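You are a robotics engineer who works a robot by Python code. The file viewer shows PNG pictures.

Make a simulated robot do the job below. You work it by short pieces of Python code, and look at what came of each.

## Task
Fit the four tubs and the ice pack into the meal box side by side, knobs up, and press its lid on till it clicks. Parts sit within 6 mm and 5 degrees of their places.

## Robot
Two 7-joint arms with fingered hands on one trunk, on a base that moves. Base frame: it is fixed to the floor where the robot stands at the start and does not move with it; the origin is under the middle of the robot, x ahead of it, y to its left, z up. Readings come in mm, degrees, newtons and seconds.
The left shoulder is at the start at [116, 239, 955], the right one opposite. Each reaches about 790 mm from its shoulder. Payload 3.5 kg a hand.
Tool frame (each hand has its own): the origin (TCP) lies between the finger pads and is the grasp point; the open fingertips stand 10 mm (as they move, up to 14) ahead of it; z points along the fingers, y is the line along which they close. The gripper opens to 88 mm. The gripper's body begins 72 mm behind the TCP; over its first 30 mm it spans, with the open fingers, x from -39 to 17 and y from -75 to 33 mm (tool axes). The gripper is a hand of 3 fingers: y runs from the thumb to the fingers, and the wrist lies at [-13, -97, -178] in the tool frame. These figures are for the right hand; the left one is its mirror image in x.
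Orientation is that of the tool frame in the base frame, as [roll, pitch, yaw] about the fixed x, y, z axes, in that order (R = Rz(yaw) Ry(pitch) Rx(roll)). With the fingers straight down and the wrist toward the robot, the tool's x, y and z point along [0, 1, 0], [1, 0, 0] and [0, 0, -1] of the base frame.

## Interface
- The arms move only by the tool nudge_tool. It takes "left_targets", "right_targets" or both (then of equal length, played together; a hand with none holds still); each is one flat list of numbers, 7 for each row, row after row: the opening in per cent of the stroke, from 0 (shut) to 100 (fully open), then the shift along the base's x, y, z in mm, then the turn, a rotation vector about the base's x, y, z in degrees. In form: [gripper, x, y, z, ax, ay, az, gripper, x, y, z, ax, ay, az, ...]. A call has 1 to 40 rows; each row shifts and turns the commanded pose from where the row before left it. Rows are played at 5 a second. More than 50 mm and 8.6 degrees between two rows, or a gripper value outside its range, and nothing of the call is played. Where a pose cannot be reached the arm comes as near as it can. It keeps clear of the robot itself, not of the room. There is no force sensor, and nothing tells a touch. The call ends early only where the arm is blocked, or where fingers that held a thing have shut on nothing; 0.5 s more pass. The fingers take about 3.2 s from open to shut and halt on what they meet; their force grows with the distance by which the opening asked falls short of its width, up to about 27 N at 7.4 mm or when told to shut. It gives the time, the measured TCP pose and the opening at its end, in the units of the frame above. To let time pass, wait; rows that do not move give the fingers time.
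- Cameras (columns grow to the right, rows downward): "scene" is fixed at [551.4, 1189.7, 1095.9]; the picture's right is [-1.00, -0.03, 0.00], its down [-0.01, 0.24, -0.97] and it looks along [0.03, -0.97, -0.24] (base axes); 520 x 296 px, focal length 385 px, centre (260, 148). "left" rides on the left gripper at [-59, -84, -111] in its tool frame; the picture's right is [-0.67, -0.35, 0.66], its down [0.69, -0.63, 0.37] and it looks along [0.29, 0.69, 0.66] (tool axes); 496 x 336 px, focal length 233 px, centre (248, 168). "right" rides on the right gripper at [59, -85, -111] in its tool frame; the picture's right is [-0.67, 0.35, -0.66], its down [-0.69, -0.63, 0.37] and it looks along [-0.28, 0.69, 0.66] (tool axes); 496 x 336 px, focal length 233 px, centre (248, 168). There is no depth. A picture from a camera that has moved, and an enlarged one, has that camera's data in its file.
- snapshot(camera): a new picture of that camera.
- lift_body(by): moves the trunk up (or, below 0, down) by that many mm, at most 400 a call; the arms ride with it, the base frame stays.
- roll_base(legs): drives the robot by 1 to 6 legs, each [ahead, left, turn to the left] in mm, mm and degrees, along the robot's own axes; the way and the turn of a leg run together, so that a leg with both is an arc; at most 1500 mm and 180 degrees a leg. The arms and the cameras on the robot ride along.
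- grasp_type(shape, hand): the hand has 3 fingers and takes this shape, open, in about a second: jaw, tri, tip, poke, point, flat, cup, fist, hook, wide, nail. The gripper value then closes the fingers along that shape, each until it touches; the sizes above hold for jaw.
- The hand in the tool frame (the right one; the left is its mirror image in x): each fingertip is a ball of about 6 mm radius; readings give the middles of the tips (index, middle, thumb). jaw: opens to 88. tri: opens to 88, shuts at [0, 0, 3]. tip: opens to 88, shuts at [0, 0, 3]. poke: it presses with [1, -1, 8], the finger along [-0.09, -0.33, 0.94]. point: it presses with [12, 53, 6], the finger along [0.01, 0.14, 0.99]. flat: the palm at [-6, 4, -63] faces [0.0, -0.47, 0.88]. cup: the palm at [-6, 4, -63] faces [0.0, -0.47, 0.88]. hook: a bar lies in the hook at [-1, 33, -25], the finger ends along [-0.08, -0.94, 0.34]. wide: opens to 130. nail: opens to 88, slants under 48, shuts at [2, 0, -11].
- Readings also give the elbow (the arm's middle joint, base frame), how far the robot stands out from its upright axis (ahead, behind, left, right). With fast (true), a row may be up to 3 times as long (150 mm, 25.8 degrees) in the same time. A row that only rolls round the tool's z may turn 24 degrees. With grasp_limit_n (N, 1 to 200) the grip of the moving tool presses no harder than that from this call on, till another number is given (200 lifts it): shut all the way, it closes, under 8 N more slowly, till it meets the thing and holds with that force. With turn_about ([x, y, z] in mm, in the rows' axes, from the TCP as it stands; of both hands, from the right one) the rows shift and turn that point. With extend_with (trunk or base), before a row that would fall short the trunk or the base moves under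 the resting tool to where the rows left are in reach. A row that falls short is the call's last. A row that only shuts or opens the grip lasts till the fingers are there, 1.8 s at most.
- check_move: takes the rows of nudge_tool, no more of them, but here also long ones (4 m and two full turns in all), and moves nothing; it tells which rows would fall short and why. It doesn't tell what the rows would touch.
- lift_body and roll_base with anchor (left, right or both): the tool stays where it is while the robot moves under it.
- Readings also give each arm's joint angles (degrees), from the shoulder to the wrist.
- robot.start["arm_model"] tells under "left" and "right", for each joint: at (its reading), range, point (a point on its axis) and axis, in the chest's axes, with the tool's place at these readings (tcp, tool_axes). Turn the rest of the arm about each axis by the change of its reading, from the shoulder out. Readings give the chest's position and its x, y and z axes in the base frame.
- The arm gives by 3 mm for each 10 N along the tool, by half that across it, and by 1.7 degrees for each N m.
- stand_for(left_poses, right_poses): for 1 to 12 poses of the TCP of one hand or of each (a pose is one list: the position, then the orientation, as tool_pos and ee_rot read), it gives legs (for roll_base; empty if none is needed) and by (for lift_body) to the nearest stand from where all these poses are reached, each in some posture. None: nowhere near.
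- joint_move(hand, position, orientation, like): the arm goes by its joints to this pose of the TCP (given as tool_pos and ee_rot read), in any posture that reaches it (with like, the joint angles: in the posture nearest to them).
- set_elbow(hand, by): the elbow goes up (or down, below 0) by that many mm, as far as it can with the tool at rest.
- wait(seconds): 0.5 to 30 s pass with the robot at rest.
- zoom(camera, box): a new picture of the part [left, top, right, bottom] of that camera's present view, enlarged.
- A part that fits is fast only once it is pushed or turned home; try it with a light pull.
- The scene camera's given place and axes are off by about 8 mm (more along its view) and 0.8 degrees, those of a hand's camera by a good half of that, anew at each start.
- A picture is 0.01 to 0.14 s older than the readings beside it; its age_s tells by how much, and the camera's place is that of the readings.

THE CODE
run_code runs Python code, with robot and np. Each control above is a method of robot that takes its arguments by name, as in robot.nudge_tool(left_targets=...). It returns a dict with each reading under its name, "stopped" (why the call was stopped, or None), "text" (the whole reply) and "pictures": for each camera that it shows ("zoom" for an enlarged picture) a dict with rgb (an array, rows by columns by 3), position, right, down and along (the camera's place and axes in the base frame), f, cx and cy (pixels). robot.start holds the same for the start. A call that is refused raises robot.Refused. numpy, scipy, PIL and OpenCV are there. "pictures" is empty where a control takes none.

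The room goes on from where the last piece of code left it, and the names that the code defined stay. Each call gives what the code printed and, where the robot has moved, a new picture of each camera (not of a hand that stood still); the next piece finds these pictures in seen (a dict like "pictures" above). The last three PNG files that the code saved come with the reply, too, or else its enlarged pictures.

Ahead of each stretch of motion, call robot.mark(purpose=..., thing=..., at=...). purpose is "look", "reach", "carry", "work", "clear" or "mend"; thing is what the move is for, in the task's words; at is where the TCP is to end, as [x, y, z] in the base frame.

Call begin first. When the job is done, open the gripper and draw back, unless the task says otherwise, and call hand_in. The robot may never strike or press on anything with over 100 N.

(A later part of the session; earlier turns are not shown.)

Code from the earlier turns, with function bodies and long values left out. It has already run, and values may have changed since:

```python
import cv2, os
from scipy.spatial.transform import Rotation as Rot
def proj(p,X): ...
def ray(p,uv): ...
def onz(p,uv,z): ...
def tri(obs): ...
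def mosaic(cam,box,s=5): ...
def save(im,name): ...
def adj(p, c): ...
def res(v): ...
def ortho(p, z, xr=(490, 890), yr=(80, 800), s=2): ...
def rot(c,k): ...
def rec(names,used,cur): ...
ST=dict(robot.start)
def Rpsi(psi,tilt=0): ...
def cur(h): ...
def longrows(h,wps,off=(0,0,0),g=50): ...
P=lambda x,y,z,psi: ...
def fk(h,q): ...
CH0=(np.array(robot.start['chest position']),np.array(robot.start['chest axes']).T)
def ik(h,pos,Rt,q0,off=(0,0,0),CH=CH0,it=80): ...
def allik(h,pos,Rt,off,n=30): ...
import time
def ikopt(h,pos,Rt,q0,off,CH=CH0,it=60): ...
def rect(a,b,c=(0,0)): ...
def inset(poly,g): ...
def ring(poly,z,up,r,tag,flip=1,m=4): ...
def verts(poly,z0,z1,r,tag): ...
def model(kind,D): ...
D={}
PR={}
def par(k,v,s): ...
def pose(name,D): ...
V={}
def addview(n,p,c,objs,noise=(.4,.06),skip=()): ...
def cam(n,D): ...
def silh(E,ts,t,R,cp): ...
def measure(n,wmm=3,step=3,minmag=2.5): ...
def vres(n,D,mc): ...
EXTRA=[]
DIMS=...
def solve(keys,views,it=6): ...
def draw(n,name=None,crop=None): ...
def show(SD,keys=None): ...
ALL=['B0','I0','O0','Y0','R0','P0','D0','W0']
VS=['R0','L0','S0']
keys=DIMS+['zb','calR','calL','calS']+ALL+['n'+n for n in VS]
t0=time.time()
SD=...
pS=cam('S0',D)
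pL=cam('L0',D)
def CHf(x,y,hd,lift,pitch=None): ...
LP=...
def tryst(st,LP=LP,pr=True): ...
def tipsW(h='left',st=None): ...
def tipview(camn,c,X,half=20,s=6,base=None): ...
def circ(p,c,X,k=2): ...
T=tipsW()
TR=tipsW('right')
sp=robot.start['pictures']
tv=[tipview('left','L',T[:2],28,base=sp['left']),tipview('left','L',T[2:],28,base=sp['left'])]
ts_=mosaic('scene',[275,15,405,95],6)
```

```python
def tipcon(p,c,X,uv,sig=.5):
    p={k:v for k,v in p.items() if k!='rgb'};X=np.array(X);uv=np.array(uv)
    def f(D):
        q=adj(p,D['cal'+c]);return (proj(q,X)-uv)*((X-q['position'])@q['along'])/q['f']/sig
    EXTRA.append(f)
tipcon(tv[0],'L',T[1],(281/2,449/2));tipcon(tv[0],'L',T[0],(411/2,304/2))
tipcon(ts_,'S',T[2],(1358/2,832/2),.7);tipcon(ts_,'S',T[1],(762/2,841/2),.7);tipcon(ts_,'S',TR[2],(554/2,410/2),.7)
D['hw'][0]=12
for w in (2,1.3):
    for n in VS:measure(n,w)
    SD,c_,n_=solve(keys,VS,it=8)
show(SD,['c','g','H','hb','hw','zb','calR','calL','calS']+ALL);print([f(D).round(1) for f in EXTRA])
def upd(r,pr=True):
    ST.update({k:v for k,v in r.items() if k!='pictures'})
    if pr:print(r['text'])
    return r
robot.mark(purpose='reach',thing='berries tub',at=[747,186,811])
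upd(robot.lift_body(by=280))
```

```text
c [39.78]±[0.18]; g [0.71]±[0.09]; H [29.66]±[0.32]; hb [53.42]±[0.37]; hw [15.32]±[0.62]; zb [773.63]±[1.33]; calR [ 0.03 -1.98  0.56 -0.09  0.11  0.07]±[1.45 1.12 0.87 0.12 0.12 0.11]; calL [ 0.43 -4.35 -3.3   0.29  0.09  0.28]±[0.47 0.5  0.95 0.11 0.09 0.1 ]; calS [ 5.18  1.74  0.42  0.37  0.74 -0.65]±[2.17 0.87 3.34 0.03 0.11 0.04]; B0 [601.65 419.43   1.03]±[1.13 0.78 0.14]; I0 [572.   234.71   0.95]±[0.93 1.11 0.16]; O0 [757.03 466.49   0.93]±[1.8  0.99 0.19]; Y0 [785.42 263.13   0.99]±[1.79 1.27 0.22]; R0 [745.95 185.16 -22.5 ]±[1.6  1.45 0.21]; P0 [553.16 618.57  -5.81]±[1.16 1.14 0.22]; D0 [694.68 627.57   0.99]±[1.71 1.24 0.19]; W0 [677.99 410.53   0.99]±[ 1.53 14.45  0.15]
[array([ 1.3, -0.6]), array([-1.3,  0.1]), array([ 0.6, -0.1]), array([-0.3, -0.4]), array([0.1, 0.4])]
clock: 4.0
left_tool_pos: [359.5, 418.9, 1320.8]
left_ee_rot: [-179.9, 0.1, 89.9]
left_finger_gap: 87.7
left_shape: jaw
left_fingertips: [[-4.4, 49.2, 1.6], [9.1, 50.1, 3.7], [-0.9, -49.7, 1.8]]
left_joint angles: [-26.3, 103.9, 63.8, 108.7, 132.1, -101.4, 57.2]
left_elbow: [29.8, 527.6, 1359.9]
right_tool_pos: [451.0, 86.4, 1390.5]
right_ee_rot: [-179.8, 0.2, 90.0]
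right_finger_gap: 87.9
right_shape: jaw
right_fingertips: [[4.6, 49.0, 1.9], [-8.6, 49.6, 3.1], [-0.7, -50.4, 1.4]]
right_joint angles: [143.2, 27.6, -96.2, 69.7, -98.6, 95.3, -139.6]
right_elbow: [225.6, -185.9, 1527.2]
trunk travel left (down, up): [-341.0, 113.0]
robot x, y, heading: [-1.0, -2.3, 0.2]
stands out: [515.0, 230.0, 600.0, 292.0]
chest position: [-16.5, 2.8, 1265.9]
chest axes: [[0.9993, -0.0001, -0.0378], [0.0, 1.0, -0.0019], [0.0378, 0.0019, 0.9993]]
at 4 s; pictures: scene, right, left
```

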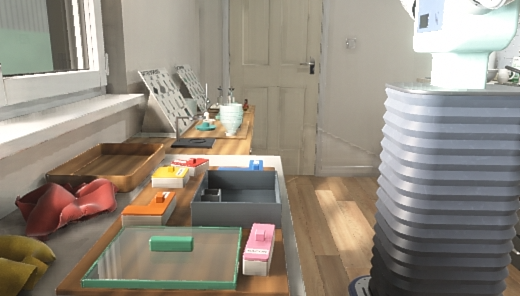

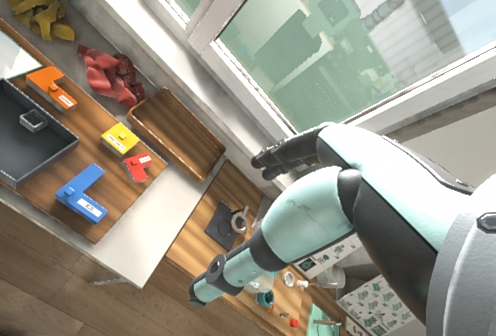

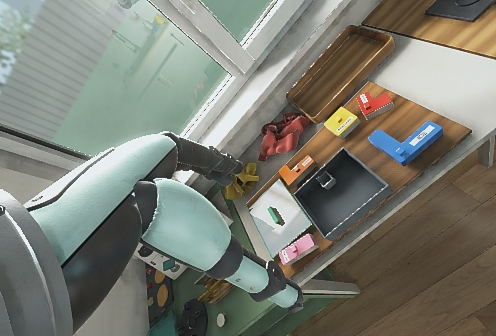

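```python
R1=mosaic('right',[0,30,180,250],6);L1=mosaic('left',[235,70,480,285],6)
addview('R1',R1,'R',ALL);addview('L1',L1,'L',ALL);VS+=['R1','L1']
keys=DIMS+['zb','calR','calL','calS']+ALL+['n'+n for n in VS]
for w in (3,2,1.3):
    for n in VS:measure(n,w if n in('R1','L1') else 1.3)
    SD,c_,n_=solve(keys,VS,it=8)
show(SD,['c','g','H','hb','hw','zb','calR','calL','calS']+ALL+['n'+n for n in VS]);draw('L1')
def CHnow(x=0,y=0,hd=0):
    Rz=Rot.from_euler('z',hd,degrees=True).as_matrix()
    return Rz@np.array(ST['chest position'])+[x,y,0],Rz@np.array(ST['chest axes']).T
CHf=CHnow
for st in[(170,200,0),(200,200,0),(200,150,0),(200,250,0),(170,200,-15),(170,250,-15),(150,250,-25),(150,200,-25)]:
    print(st,tryst(st,pr=False))
S2=mosaic('scene',[260,60,520,296],3);save(S2['rgb'],'S2.png')
pL=cam('L0',D);print('leg foot',onz(adj(seen['left'],D['calL']),(358,290),0),onz(adj(seen['left'],D['calL']),(484,165),0))
pS=adj(seen['scene'],D['calS']);print(onz(pS,(348,291),150),onz(pS,(386,88),1075))
```

```text
c [39.95]±[0.08]; g [0.7]±[0.07]; H [29.83]±[0.28]; hb [53.71]±[0.3]; hw [15.39]±[0.42]; zb [772.05]±[0.73]; calR [ 1.08 -1.14 -0.03 -0.19  0.16  0.08]±[1.05 0.89 0.74 0.1  0.09 0.09]; calL [ 0.52 -4.38 -3.77  0.28  0.07  0.3 ]±[0.43 0.45 0.75 0.09 0.07 0.08]; calS [ 3.66  2.46 -3.37  0.37  0.77 -0.65]±[1.81 0.62 1.53 0.03 0.11 0.04]; B0 [602.81 419.18   0.96]±[0.61 0.71 0.12]; I0 [572.91 233.58   0.94]±[0.55 0.79 0.14]; O0 [759.13 466.49   0.96]±[0.86 0.91 0.15]; Y0 [787.46 262.04   0.97]±[0.81 1.01 0.18]; R0 [747.77 183.63 -22.54]±[0.78 1.02 0.17]; P0 [554.22 619.47  -5.81]±[0.79 0.76 0.18]; D0 [696.51 628.36   0.94]±[0.96 0.91 0.16]; W0 [679.54 410.22   1.01]±[0.8  1.09 0.14]; nR0 [ 0.13 -0.19  0.09  0.05  0.    0.01]±[0.36 0.36 0.36 0.05 0.05 0.05]; nL0 [ 0.09  0.03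 -0.34  0.03  0.03  0.02]±[0.35 0.33 0.34 0.05 0.05 0.04]; nS0 [-0.  0.  0.  0. -0. -0.]±[0. 0. 0. 0. 0. 0.]; nR1 [-0.11  0.16 -0.09 -0.06  0.   -0.01]±[0.37 0.37 0.36 0.05 0.05 0.05]; nL1 [-0.08  0.02  0.22 -0.03 -0.03 -0.01]±[0.36 0.36 0.34 0.05 0.05 0.04]
(170, 200, 0) [ 28  36 -15 -32 -52  56  40  30  27  26  47  48 -61  32]
(200, 200, 0) [ 34  42  30 -10 -26  59  39  24  36  21  44  41 -38  27]
(200, 150, 0) [ 41  46  27  -1 -39  56  38  28  43  20  44  46 -63  27]
(200, 250, 0) [ 24  36  22 -19 -18  59  32  23  27  24  46  38 -16  28]
(170, 200, -15) [ 51  57  24  36  -4  56  37  21  53  16  42  37 -25  21]
(170, 250, -15) [43 53 26 31 25 57 38 18 46 19 44 33  9 22]
(150, 250, -25) [55 59 24 37 36 54 39 17 58 15 42 31 21 19]
(150, 200, -25) [ 62  55  23  35  23  54  33  20  64  13  37  36 -26  19]
leg foot [526.31232539 757.52100783  -0.        ] [650.47070275 -87.0326239    0.        ]
[ 198.16504872 -219.85991716  150.        ] [ 473.36421944  949.28784651 1075.        ]
at 4 s; pictures: fitL1.png, S2.png
```

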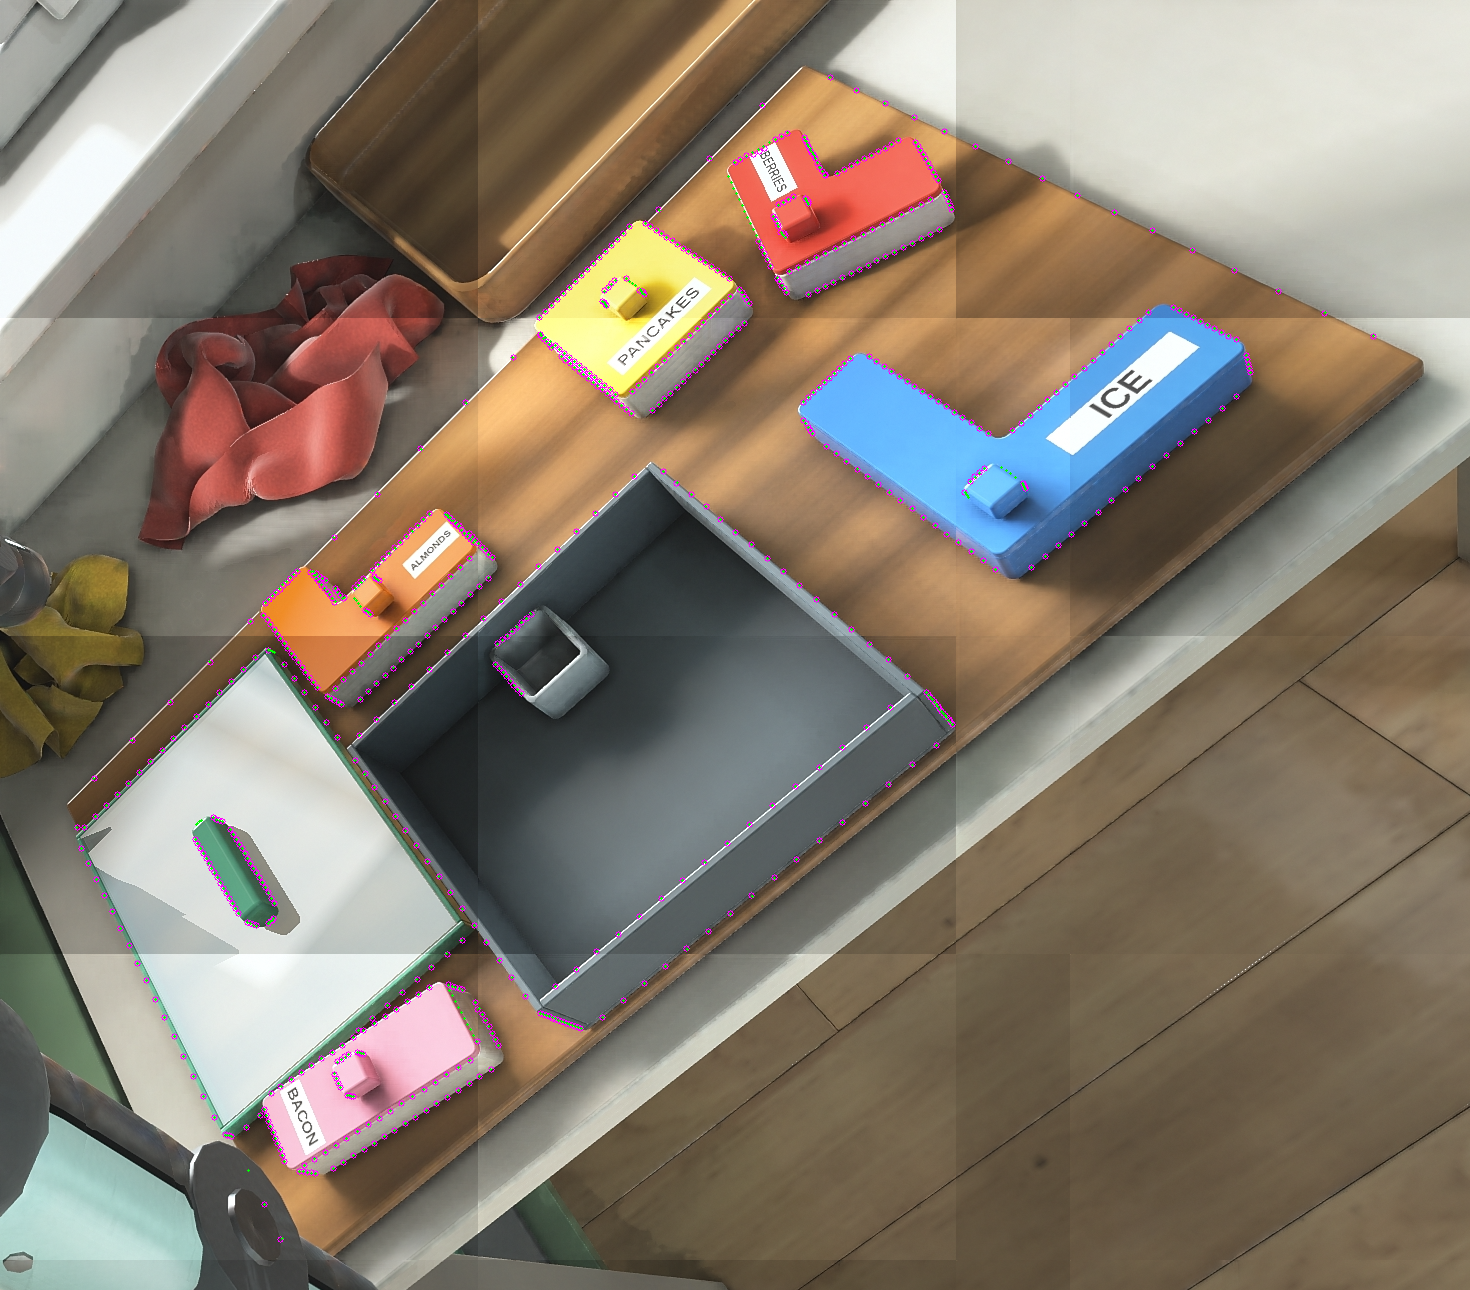

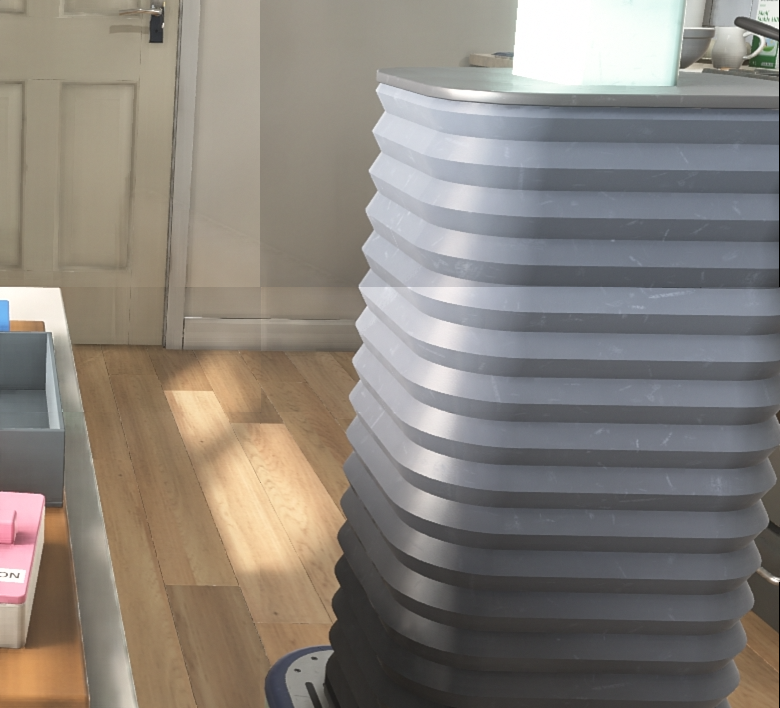

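```python
def rel(w,st):
    Rz=Rot.from_euler('z',-st[2],degrees=True)
    return [(Rz.apply(np.array(p,float)-[st[0],st[1],0]),Rz*Rpsi(psi)) for p,psi in w]
seq=[((748,184,870),-22.5),((748,184,811),-22.5),((748,184,885),-22.5),((700,270,885),-100),((658,340,885),-179),((658,340,815),-179),((658,340,880),-179),
((759,466,870),-89),((759,466,811),-89),((759,466,885),-89),((616,420,885),-89),((616,420,815),-89),((616,420,880),-89),
((573,234,870),1),((573,234,811),1),((573,234,885),1),((581,499,885),1),((581,499,815),1),((581,499,870),1),
((787,262,870),1),((787,262,811),1),((563,359,885),1),((563,359,815),1),((563,359,870),1),
((554,619,870),-96),((554,619,811),-96),((542,458,885),-89),((542,458,815),-89),((696,628,870),-89),((696,628,795),-89),((696,628,880),-89),((603,419,880),1),((603,419,830),1)]
print(robot.check_move(left_targets=longrows('left',rel(seq,(175,250,-20))))['text'])
```

```text
Traceback (most recent call last):
  File "code15", line 10, in <module>
    print(robot.check_move(left_targets=longrows('left',rel(seq,(175,250,-20))))['text'])
          ~~~~~~~~~~~~~~~~^^^^^^^^^^^^^^^^^^^^^^^^^^^^^^^^^^^^^^^^^^^^^^^^^^^^^^
Refused: row 31 goes too far
at 4 s; pictures: scene
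```

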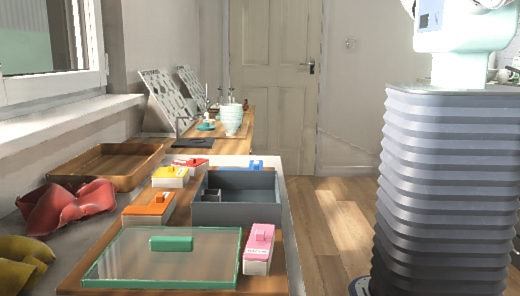

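```python
for sq in (seq[:24],seq[:1]+seq[23:]):
    print(robot.check_move(left_targets=longrows('left',rel(sq,(175,250,-20))))['text'])
```

```text
every row is in reach
left fingertips at the last pose, as now bent (base frame): [[372.0, 247.0, 871.0], [368.0, 260.0, 870.0], [277.0, 216.0, 872.0]]
every row is in reach
left fingertips at the last pose, as now bent (base frame): [[389.0, 317.0, 831.0], [385.0, 330.0, 830.0], [295.0, 286.0, 832.0]]
at 4 s; pictures: scene
```

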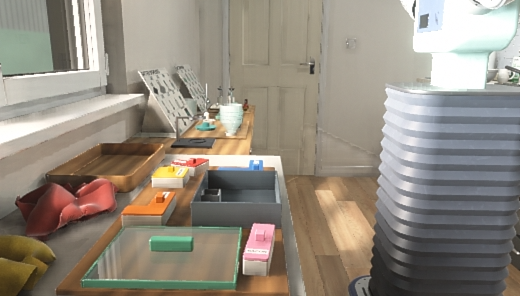

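```python
robot.mark(purpose='reach',thing='berries tub',at=[748,184,811])
upd(robot.roll_base(legs=[[131,280,-20]]));
```

```text
clock: 6.7
left_tool_pos: [658.5, 527.0, 1321.1]
left_ee_rot: [180.0, 0.2, 69.8]
left_finger_gap: 87.7
left_shape: jaw
left_fingertips: [[-4.4, 49.2, 1.6], [9.1, 50.1, 3.7], [-0.9, -49.7, 1.8]]
left_joint angles: [-26.3, 103.8, 64.0, 108.8, 132.2, -101.6, 57.3]
left_elbow: [389.7, 742.6, 1357.1]
right_tool_pos: [630.1, 183.5, 1391.7]
right_ee_rot: [-179.9, 0.3, 70.0]
right_finger_gap: 87.9
right_shape: jaw
right_fingertips: [[4.6, 49.0, 1.9], [-8.6, 49.6, 3.1], [-0.7, -50.4, 1.4]]
right_joint angles: [143.3, 27.6, -96.2, 69.8, -98.6, 95.4, -139.6]
right_elbow: [323.0, 6.0, 1529.5]
trunk travel left (down, up): [-341.0, 114.0]
robot x, y, heading: [178.6, 258.1, -20.1]
stands out: [514.0, 231.0, 602.0, 290.0]
chest position: [164.4, 265.1, 1266.9]
chest axes: [[0.9383, -0.3438, -0.0381], [0.3439, 0.939, -0.0033], [0.0369, -0.01, 0.9993]]
at 7 s; pictures: scene, right, left
```

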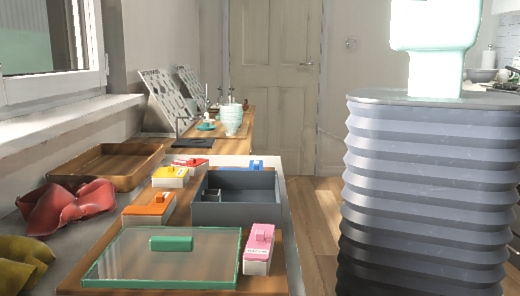

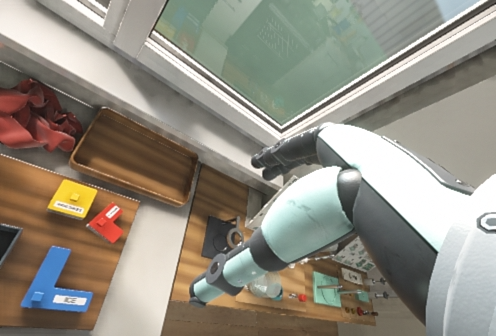

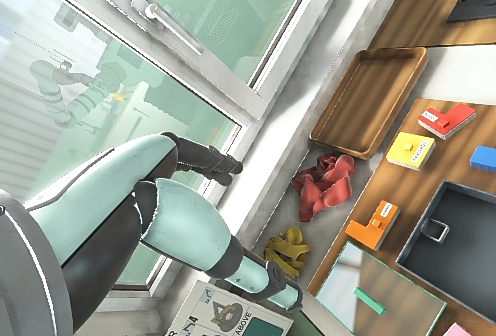

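```python
par('odo',np.zeros(3),[5,5,.5])
OLD={'R0','L0','R1','L1'}
def odoT(D):
    o=D['odo'];R=cv2.Rodrigues(np.array([0,0,np.radians(o[2])]))[0];c=np.array([178,258,0.]);return R,c-R@c+[o[0],o[1],0]
def cam(n,D):
    q=adj(V[n]['p'],D['cal'+V[n]['c']]+D['n'+n])
    if n in OLD:
        R,t=odoT(D);q['position']=R@q['position']+t
        for k in('right','down','along'):q[k]=R@q[k]
    return q
del EXTRA[2:]
def tipconS(p,X,uv,sig=.7,old=False):
    p={k:v for k,v in p.items() if k!='rgb'};X0=np.array(X);uv=np.array(uv)
    def f(D):
        X=X0
        if old:R,t=odoT(D);X=R@X0+t
        q=adj(p,D['calS']);return (proj(q,X)-uv)*((X-q['position'])@q['along'])/q['f']/sig
    EXTRA.append(f)
tipconS(ts_,T[2],(679,416),old=True);tipconS(ts_,T[1],(381,420.5),old=True);tipconS(ts_,TR[2],(277,205),old=True)
R2=mosaic('right',[0,150,150,335],6);L2=mosaic('left',[300,90,496,336],6)
addview('R2',R2,'R',ALL);addview('L2',L2,'L',ALL);VS+=['R2','L2']

def plan(wps,g,vmax=42,amax=7.5,blend=25,ramp=3,g0=None,end=.12):
    # wps: [(pos,Rot)...]; rounded corners, eased ends
    p,R=cur('left');Ps=[p]+[np.array(w[0],float) for w in wps];Rs=[R]+[w[1] for w in wps]
    rv=[np.degrees((b*a.inv()).as_rotvec()) for a,b in zip(Rs,Rs[1:])]
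    L=[max(np.linalg.norm(b-a),np.linalg.norm(r)*vmax/amax,1e-3) for a,b,r in zip(Ps,Ps[1:],rv)]
    s=np.r_[0,np.cumsum(L)];Q=np.hstack([Ps,np.vstack([np.zeros(3),np.cumsum(rv,0)])])
    n=1
    while True:
        i=np.arange(n);w=np.minimum(1,np.minimum((i+1)/ramp,end+(n-1-i)/ramp))
        if w.sum()*vmax>=s[-1]:break
        n+=1
    u=np.r_[0,np.cumsum(w)]/w.sum()*s[-1];out=[]
    for x in u:
        b=min(blend,x,s[-1]-x);xs=x+np.linspace(-b,b,21)
        out.append([np.interp(xs,s,Q[:,k]).mean() for k in range(6)])
    d=np.diff(out,axis=0)
    Rc=R
    for r in d:Rc=Rot.from_rotvec(np.radians(r[3:]))*Rc
    d[-1,3:]+=np.degrees((Rs[-1]*Rc.inv()).as_rotvec())
    gs=np.full(n,float(g)) if g0 is None else np.interp(np.arange(n),[0,max(1,n*.7)],[g0,g])
    return [float(x) for x in np.c_[gs,d].ravel()],np.array(out)
def brief(r):
    print({k:r.get(k) for k in('stopped','clock','left_tool_pos','left_ee_rot','left_finger_gap','left_fingertips','left_joint angles','left_elbow')})
    ex=[l for l in r['text'].split('\n') if l.split(':')[0] not in ST]
    if ex:print(ex)
def play(rows,**kw):
    r=upd(robot.nudge_tool(left_targets=[float(x) for x in np.ravel(rows)],**kw),False);brief(r);return r
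rows,path=plan([((715,330,985),Rpsi(-22)),((748,184,880),Rpsi(-22.5)),((748,184,845),Rpsi(-22.5))],36,blend=50,g0=90)
print(len(rows)//7,robot.check_move(left_targets=rows)['text'])
robot.mark(purpose='reach',thing='berries tub',at=[748,184,811])
play(rows);
```

```text
18 left hand would fall short: row 10, 11, 12, 13, 14, 15, 16, 17, 18 (row 10: joint 1, 2 at its end (1 is at the shoulder); short by 9.0 mm and 0.0 degrees; another posture of the arm reaches the last pose; with extend_with the robot looks for a place from which the rows are in reach)
left fingertips at the last pose, as now bent (base frame): [[789.0, 159.0, 845.0], [795.0, 172.0, 845.0], [699.0, 202.0, 846.0]]
{'stopped': None, 'clock': 9.8, 'left_tool_pos': [706.1, 350.7, 1026.5], 'left_ee_rot': [179.7, 0.1, 68.5], 'left_finger_gap': 44.9, 'left_fingertips': [[-4.1, 29.6, 3.0], [8.5, 29.8, 3.1], [-0.1, -28.9, 1.9]], 'left_joint angles': [-66.2, 146.1, 46.1, 113.6, 58.7, -38.1, 103.1], 'left_elbow': [518.9, 588.8, 1398.1]}
at 10 s; pictures: scene, left, 148_zoom.png, 149_zoom.png, 150_zoom.png
```

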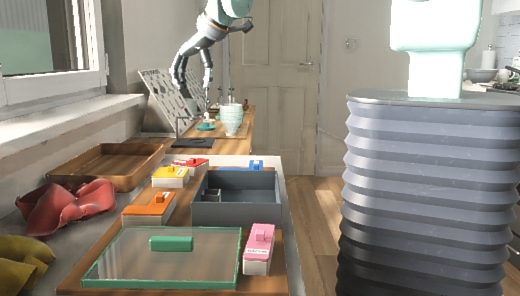

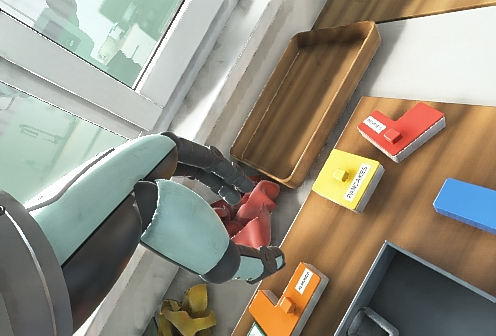

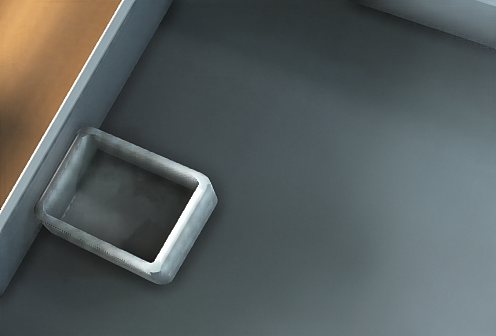

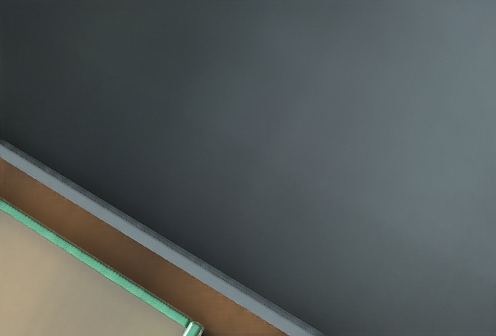

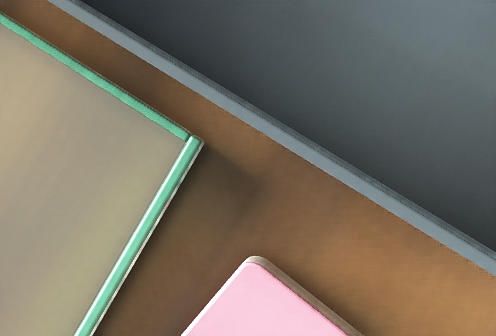

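```python
L3=mosaic('left',[240,85,496,336],5);addview('L3',L3,'L',ALL);VS+=['L3']
V['L3']['mask']=[[(0,790),(240,790),(240,950),(0,1010)]]
for w in (5,3):
    for n in('R2','L2','L3'):measure(n,w)
    SD,c_,n_=solve(['odo','calS','zb']+ALL,VS,it=6)
keys=DIMS+['zb','odo','calR','calL','calS']+ALL+['n'+n for n in VS]
for w in (2.5,1.5,1.3):
    for n in VS:measure(n,w)
    SD,c_,n_=solve(keys,VS,it=8)
show(SD,['c','g','H','hb','hw','zb','odo','calR','calL','calS']+ALL+['n'+n for n in VS]);draw('L3')
CH=CHnow();qn=np.array(ST['left_joint angles'])
def fkW(q):
    p,R,ps,ax=fk('left',q);return CH[1]@p+CH[0],CH[1]@R,ps@CH[1].T+CH[0]
for q0 in ([80,60,-50,90,120,-95,80],[100,50,-90,70,60,-50,80]):
    q,e,ps,m=ikopt('left',(748,184,880),Rpsi(-22.5),q0,np.zeros(3),CH);print(q.round(),e,ps[3].round())
    for a in np.linspace(0,1,7):
        p,R,ps=fkW(qn+(q-qn)*a);print('   ',p.round(),R[:,2].round(2),ps[3].round(),ps[5].round())
S3=mosaic('scene',[165,0,265,95],6);save(circ(S3,'S',tipsW()),'S3.png')
```

```text
c [39.95]±[0.06]; g [0.7]±[0.06]; H [29.83]±[0.27]; hb [53.71]±[0.28]; hw [15.39]±[0.4]; zb [772.05]±[0.65]; odo [0.05 0.04 0.  ]±[1.16 3.83 0.17]; calR [ 1.06 -1.17 -0.   -0.19  0.16  0.08]±[0.84 0.87 0.83 0.08 0.08 0.07]; calL [ 0.53 -4.38 -3.73  0.28  0.06  0.3 ]±[0.42 0.42 0.89 0.08 0.06 0.07]; calS [ 3.67  2.47 -3.39  0.37  0.77 -0.65]±[1.75 0.61 1.13 0.02 0.09 0.04]; B0 [602.84 419.22   0.96]±[0.83 0.5  0.1 ]; I0 [572.95 233.62   0.94]±[0.76 0.53 0.11]; O0 [759.15 466.53   0.96]±[0.92 0.59 0.13]; Y0 [787.5  262.09   0.98]±[0.83 0.61 0.15]; R0 [747.81 183.68 -22.54]±[0.81 0.61 0.14]; P0 [554.24 619.5   -5.81]±[0.98 0.6  0.17]; D0 [696.52 628.39   0.94]±[1.04 0.63 0.14]; W0 [679.58 410.26   1.01]±[0.9  0.8  0.11]; nR0 [ 0.14 -0.2   0.09  0.05  0.    0.01]±[0.35 0.35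 0.35 0.04 0.04 0.04]; nL0 [ 0.08  0.03 -0.35  0.03  0.03  0.02]±[0.33 0.34 0.29 0.04 0.04 0.04]; nS0 [-0.  0.  0.  0. -0. -0.]±[0. 0. 0. 0. 0. 0.]; nR1 [-0.1   0.16 -0.09 -0.06  0.   -0.01]±[0.35 0.36 0.34 0.04 0.04 0.04]; nL1 [-0.08  0.02  0.21 -0.03 -0.03 -0.01]±[0.35 0.35 0.31 0.04 0.04 0.04]; nR2 [-0.01  0.    0.    0.   -0.    0.  ]±[0.37 0.37 0.36 0.05 0.04 0.05]; nL2 [ 0.    0.    0.01 -0.   -0.    0.  ]±[0.35 0.36 0.34 0.04 0.04 0.04]; nL3 [ 0.   -0.    0.01  0.    0.    0.  ]±[0.34 0.34 0.35 0.05 0.05 0.04]
[ 47.  31. -55.  80.  45. -72.  75.] 3.3175574372787515e-13 [ 539.  489. 1097.]
    [ 702.  351. 1029.] [ 0.01 -0.   -1.  ] [ 515.  589. 1397.] [ 616.  399. 1207.]
    [ 795.  529. 1121.] [ 0.27  0.11 -0.96] [ 450.  674. 1407.] [ 654.  528. 1267.]
    [ 799.  673. 1123.] [ 0.31  0.15 -0.94] [ 399.  737. 1351.] [ 651.  636. 1257.]
    [ 786.  708. 1028.] [ 0.23  0.07 -0.97] [ 391.  755. 1253.] [ 654.  668. 1178.]
    [790. 605. 915.] [ 0.09 -0.06 -0.99] [ 428.  714. 1155.] [ 679.  594. 1084.]
    [790. 404. 860.] [-0.03 -0.1  -0.99] [ 490.  619. 1097.] [ 698.  430. 1039.]
    [748. 184. 880.] [ 0. -0. -1.] [ 539.  489. 1097.] [ 663.  233. 1058.]
[ 50.  33. -60.  80.  47. -70.  78.] 3.460569263860953e-13 [ 548.  491. 1110.]
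    [ 702.  351. 1029.] [ 0.01 -0.   -1.  ] [ 515.  589. 1397.] [ 616.  399. 1207.]
    [ 794.  530. 1119.] [ 0.26  0.1  -0.96] [ 450.  673. 1408.] [ 654.  528. 1266.]
    [ 798.  671. 1119.] [ 0.31  0.14 -0.94] [ 401.  736. 1353.] [ 652.  635. 1255.]
    [ 786.  702. 1025.] [ 0.22  0.05 -0.97] [ 394.  754. 1257.] [ 655.  666. 1176.]
    [791. 595. 914.] [ 0.08 -0.08 -0.99] [ 434.  714. 1162.] [ 681.  589. 1084.]
    [789. 396. 861.] [-0.04 -0.11 -0.99] [ 498.  619. 1107.] [ 698.  425. 1040.]
    [748. 184. 880.] [ 0. -0. -1.] [ 548.  491. 1110.] [ 663.  233. 1058.]
at 10 s; pictures: fitL3.png, S3.png
```

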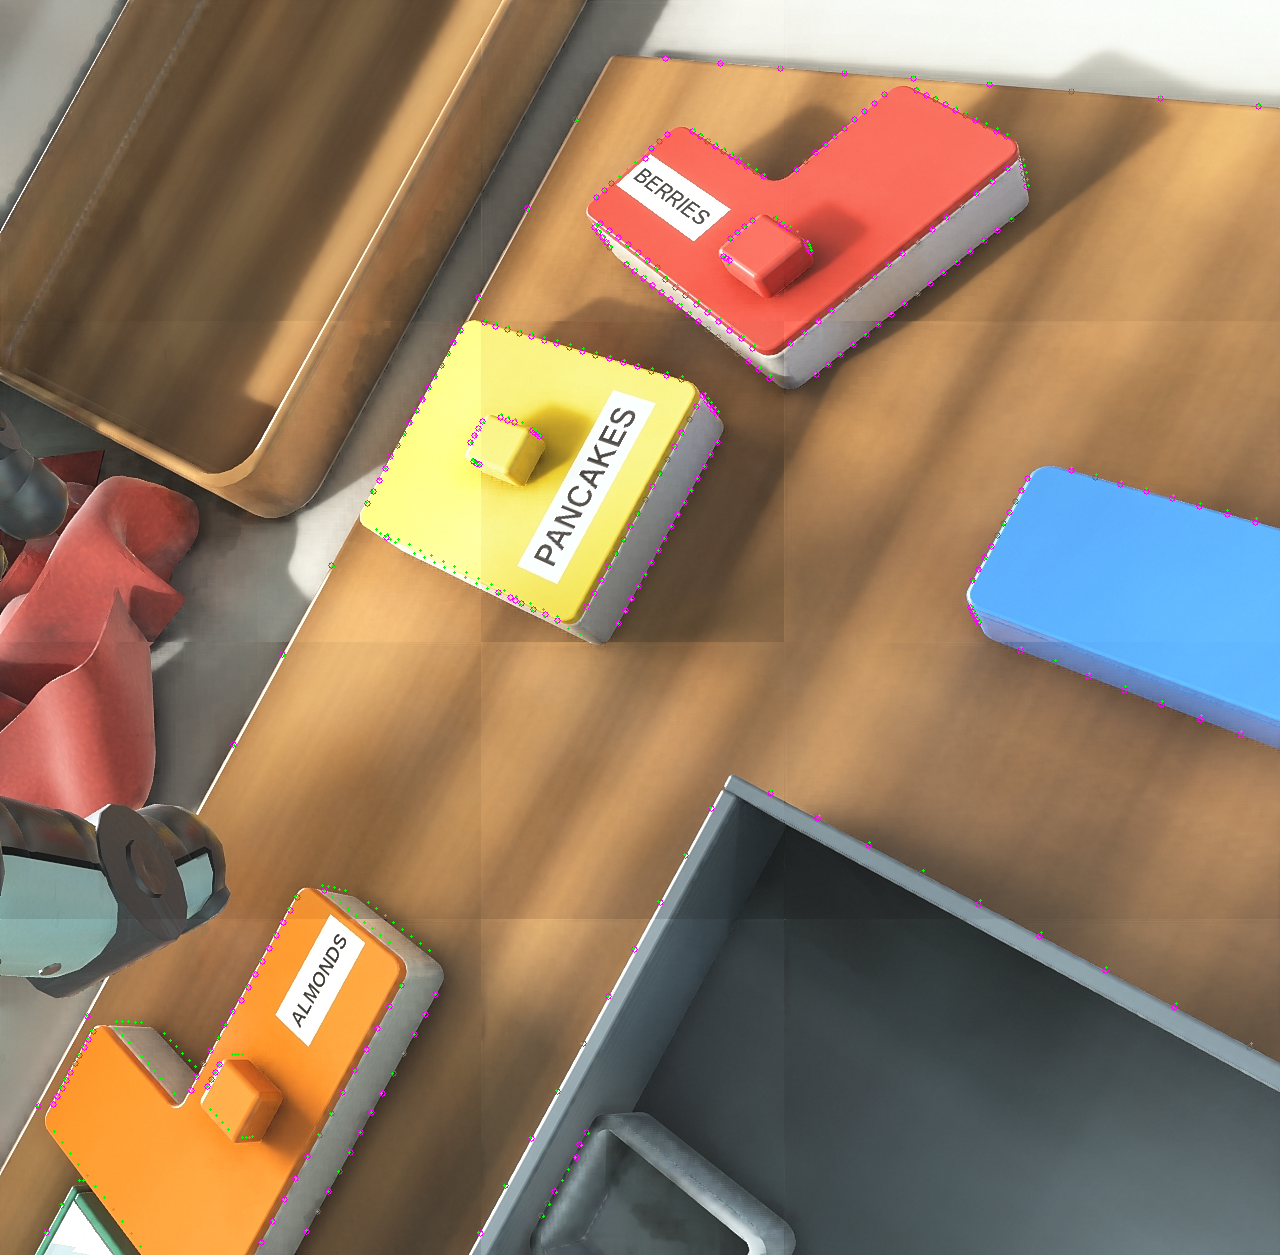

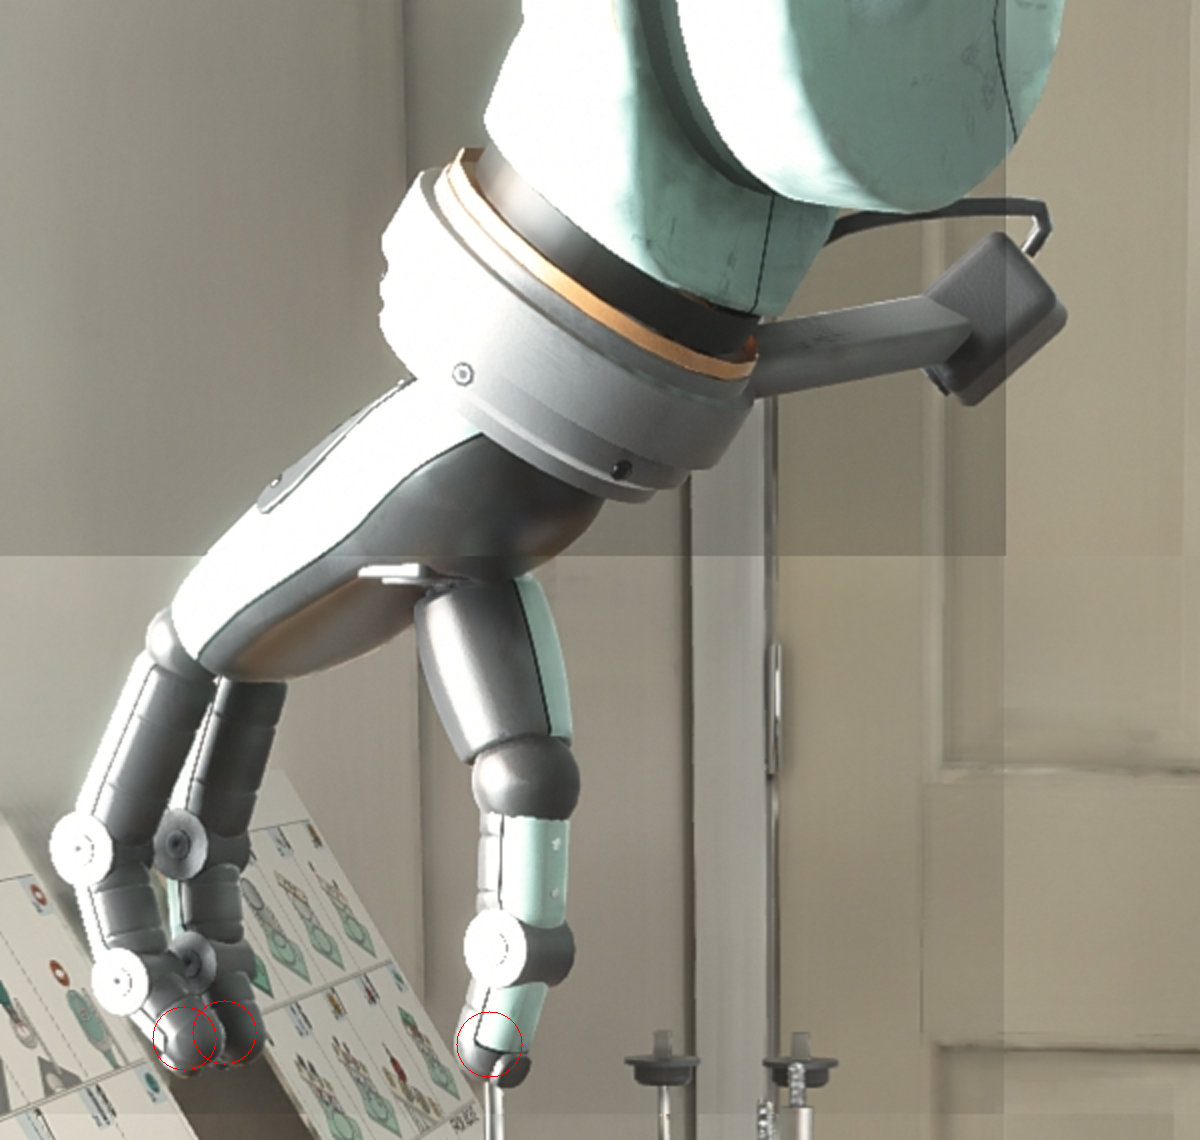

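```python
import inspect
def solve(keys,views,it=6):
    def full(mc): return [vres(n,D,mc) for n in views]
    def pri(): return np.concatenate([(D[k]-PR[k][0])/PR[k][1] for k in keys]+[f(D) for f in EXTRA])
    for _ in range(it):
        mc={};r0=full(mc);p0=pri();cols=[]
        for k in keys:
            for i in range(len(D[k])):
                D[k][i]+=1e-4;m2={} if k in DIMS else mc
                col=[(vres(n,D,m2)-r0[j])/1e-4 if (k in DIMS or k in('zb','fl','odo','n'+n,'cal'+V[n]['c']) or k in V[n]['obs']) else np.zeros(len(r0[j])) for j,n in enumerate(views)]
                cols.append(np.concatenate(col+[(pri()-p0)/1e-4]));D[k][i]-=1e-4
        J=np.array(cols).T;r=np.concatenate(r0+[p0]);Hs=J.T@J;old={k:D[k].copy() for k in keys}
        dx=-np.linalg.solve(Hs,J.T@r)
        for a in(1,.5,.25,.1,.03,0):
            j=0
            for k in keys: D[k]=old[k]+a*dx[j:j+len(old[k])];j+=len(old[k])
            rn=np.concatenate(full({})+[pri()])
            if rn@rn<=r@r:break
    sd=np.sqrt(np.diag(np.linalg.inv(Hs)));j=0;SD={}
    for k in keys:SD[k]=sd[j:j+len(D[k])];j+=len(D[k])
    return SD,float(rn@rn),len(rn)
def go(wps,g,kw={},**pk):
    rows,path=plan(wps,g,**pk);t=robot.check_move(left_targets=rows)['text']
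    if not t.startswith('every row is in reach'): raise RuntimeError(t)
    return play(rows,**kw)
robot.mark(purpose='mend',thing='left elbow posture on the way to the berries tub',at=[706,351,1026])
brief(upd(robot.set_elbow(hand='left',by=-270),False))
robot.mark(purpose='reach',thing='berries tub',at=[748,184,813])
go([((748,184,880),Rpsi(-22.5)),((748,184,845),Rpsi(-22.5))],36,blend=30,g0=50);
```

```text
{'stopped': None, 'clock': 10.3, 'left_tool_pos': [706.3, 350.6, 1026.3], 'left_ee_rot': [179.7, 0.1, 68.5], 'left_finger_gap': 44.9, 'left_fingertips': [[-4.1, 29.6, 3.0], [8.5, 29.8, 3.1], [-0.1, -28.9, 1.9]], 'left_joint angles': [-66.2, 146.1, 46.1, 113.6, 58.7, -38.1, 103.1], 'left_elbow': [518.9, 588.8, 1398.1]}
Traceback (most recent call last):
  File "code20", line 30, in <module>
    go([((748,184,880),Rpsi(-22.5)),((748,184,845),Rpsi(-22.5))],36,blend=30,g0=50);
    ~~^^^^^^^^^^^^^^^^^^^^^^^^^^^^^^^^^^^^^^^^^^^^^^^^^^^^^^^^^^^^^^^^^^^^^^^^^^^^^
  File "code20", line 25, in go
    if not t.startswith('every row is in reach'): raise RuntimeError(t)
                                                  ^^^^^^^^^^^^^^^^^^^^^
RuntimeError: left hand would fall short: row 1, 2, 3, 4, 5, 6, 7, 8, 9 (row 1: joint 1, 2 at its end (1 is at the shoulder); short by 13.0 mm and 0.0 degrees; another posture of the arm reaches the last pose; with extend_with the robot looks for a place from which the rows are in reach)
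left fingertips at the last pose, as now bent (base frame): [[772.0, 169.0, 842.0], [778.0, 182.0, 842.0], [721.0, 196.0, 843.0]]
at 10 s; pictures: scene
```

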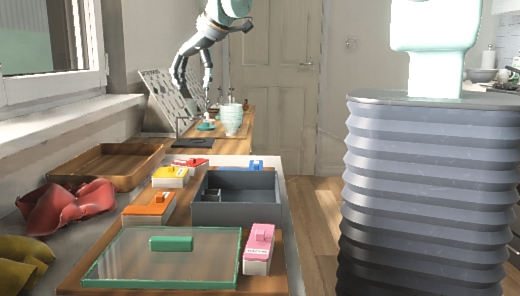

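```python
q,e,ps,m=ikopt('left',(748,184,900),Rpsi(-22.5),[47,31,-55,80,45,-72,75],np.zeros(3),CHnow())
robot.mark(purpose='mend',thing='left arm posture, on the way to the berries tub',at=[748,184,900])
brief(upd(robot.joint_move(hand='left',position=[748,184,900],orientation=[180,0,67.5],like=[float(x) for x in q]),False))
```

```text
{'stopped': None, 'clock': 14.1, 'left_tool_pos': [748.9, 184.0, 899.0], 'left_ee_rot': [-179.9, -0.2, 67.8], 'left_finger_gap': 44.9, 'left_fingertips': [[-4.1, 29.6, 3.0], [8.8, 28.1, 3.4], [-0.1, -28.9, 1.9]], 'left_joint angles': [46.8, 31.7, -51.2, 83.3, 46.7, -77.6, 75.5], 'left_elbow': [538.6, 492.9, 1097.4]}
at 14 s; pictures: scene, left
```

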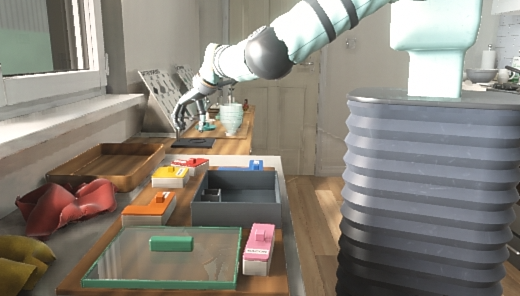

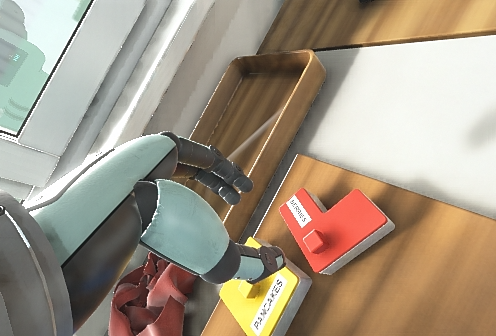

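```python
L4=mosaic('left',[205,140,496,336],5);addview('L4',L4,'L',['R0','Y0','W0']);VS+=['L4']
V['L4']['mask']=[[(0,480),(150,480),(410,520),(410,650),(250,730),(0,760)]]
R4=mosaic('right',[0,150,150,335],4);save(R4['rgb'],'R4.png')
for w in (5,3):
    for n in('R2','L2','L3','L4'):measure(n,w)
    SD,c_,n_=solve(['odo','calS','calL','zb']+ALL+['nL3','nL4'],VS,it=6)
keys=DIMS+['zb','odo','calR','calL','calS']+ALL+['n'+n for n in VS]
for w in (2.5,1.5,1.3):
    for n in VS:measure(n,w)
    SD,c_,n_=solve(keys,VS,it=8)
print(c_,n_);show(SD,['c','g','H','hb','hw','zb','odo','calR','calL','calS']+ALL+['n'+n for n in VS]);draw('L4');print([f(D).round(1) for f in EXTRA])
S4=mosaic('scene',[160,95,240,180],6);save(circ(S4,'S',tipsW()),'S4.png')
```

```text
218.60088757397605 5164
c [39.98]±[0.05]; g [0.73]±[0.05]; H [29.85]±[0.27]; hb [53.73]±[0.28]; hw [15.53]±[0.3]; zb [772.03]±[0.56]; odo [-0.43  0.27  0.04]±[0.56 0.76 0.05]; calR [ 0.83 -1.07  0.3  -0.11  0.1   0.07]±[0.85 0.77 0.66 0.07 0.07 0.08]; calL [ 0.75 -4.5  -3.68  0.24  0.    0.3 ]±[0.38 0.4  0.61 0.07 0.05 0.07]; calS [ 5.24  2.77 -4.9   0.37  0.69 -0.67]±[1.64 0.54 1.08 0.02 0.09 0.04]; B0 [602.4  420.44   1.03]±[0.68 0.52 0.1 ]; I0 [572.82 234.76   1.02]±[0.62 0.56 0.11]; O0 [758.73 468.1    1.07]±[0.72 0.49 0.12]; Y0 [787.36 263.61   1.05]±[0.62 0.48 0.13]; R0 [747.83 185.12 -22.53]±[0.61 0.5  0.12]; P0 [553.52 620.81  -5.71]±[0.86 0.63 0.16]; D0 [695.79 630.01   1.05]±[0.88 0.56 0.12]; W0 [679.18 411.64   1.11]±[0.74 0.68 0.1 ]; nR0 [ 0.26 -0.28  0.09  0.05  0.04  0.02]±[0.35 0.35 0.35 0.04 0.04 0.04]; nL0 [-0.13  0.09 -0.47  0.02  0.03 -0.01]±[0.32 0.32 0.3  0.04 0.04 0.04]; nS0 [-0.  0.  0.  0. -0. -0.]±[0. 0. 0. 0. 0. 0.]; nR1 [ 0.08  0.21 -0.16 -0.07  0.04 -0.01]±[0.35 0.36 0.34 0.04 0.04 0.04]; nL1 [-0.2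   0.02 -0.   -0.03 -0.03 -0.02]±[0.35 0.35 0.29 0.04 0.04 0.04]; nR2 [-0.32  0.04  0.09  0.01 -0.07 -0.01]±[0.37 0.37 0.36 0.05 0.05 0.05]; nL2 [ 0.13  0.1   0.31 -0.04 -0.04 -0.01]±[0.35 0.35 0.33 0.04 0.04 0.04]; nL3 [0.23 0.28 0.34 0.   0.03 0.04]±[0.31 0.31 0.28 0.04 0.05 0.04]; nL4 [-0.   -0.4  -0.31  0.04  0.    0.02]±[0.34 0.32 0.33 0.05 0.05 0.05]
[array([ 1.3, -0.7]), array([-1.3,  0.1]), array([ 0. , -0.3]), array([-0. , -0.6]), array([0.8, 0.8])]
at 14 s; pictures: R4.png, fitL4.png, S4.png
```

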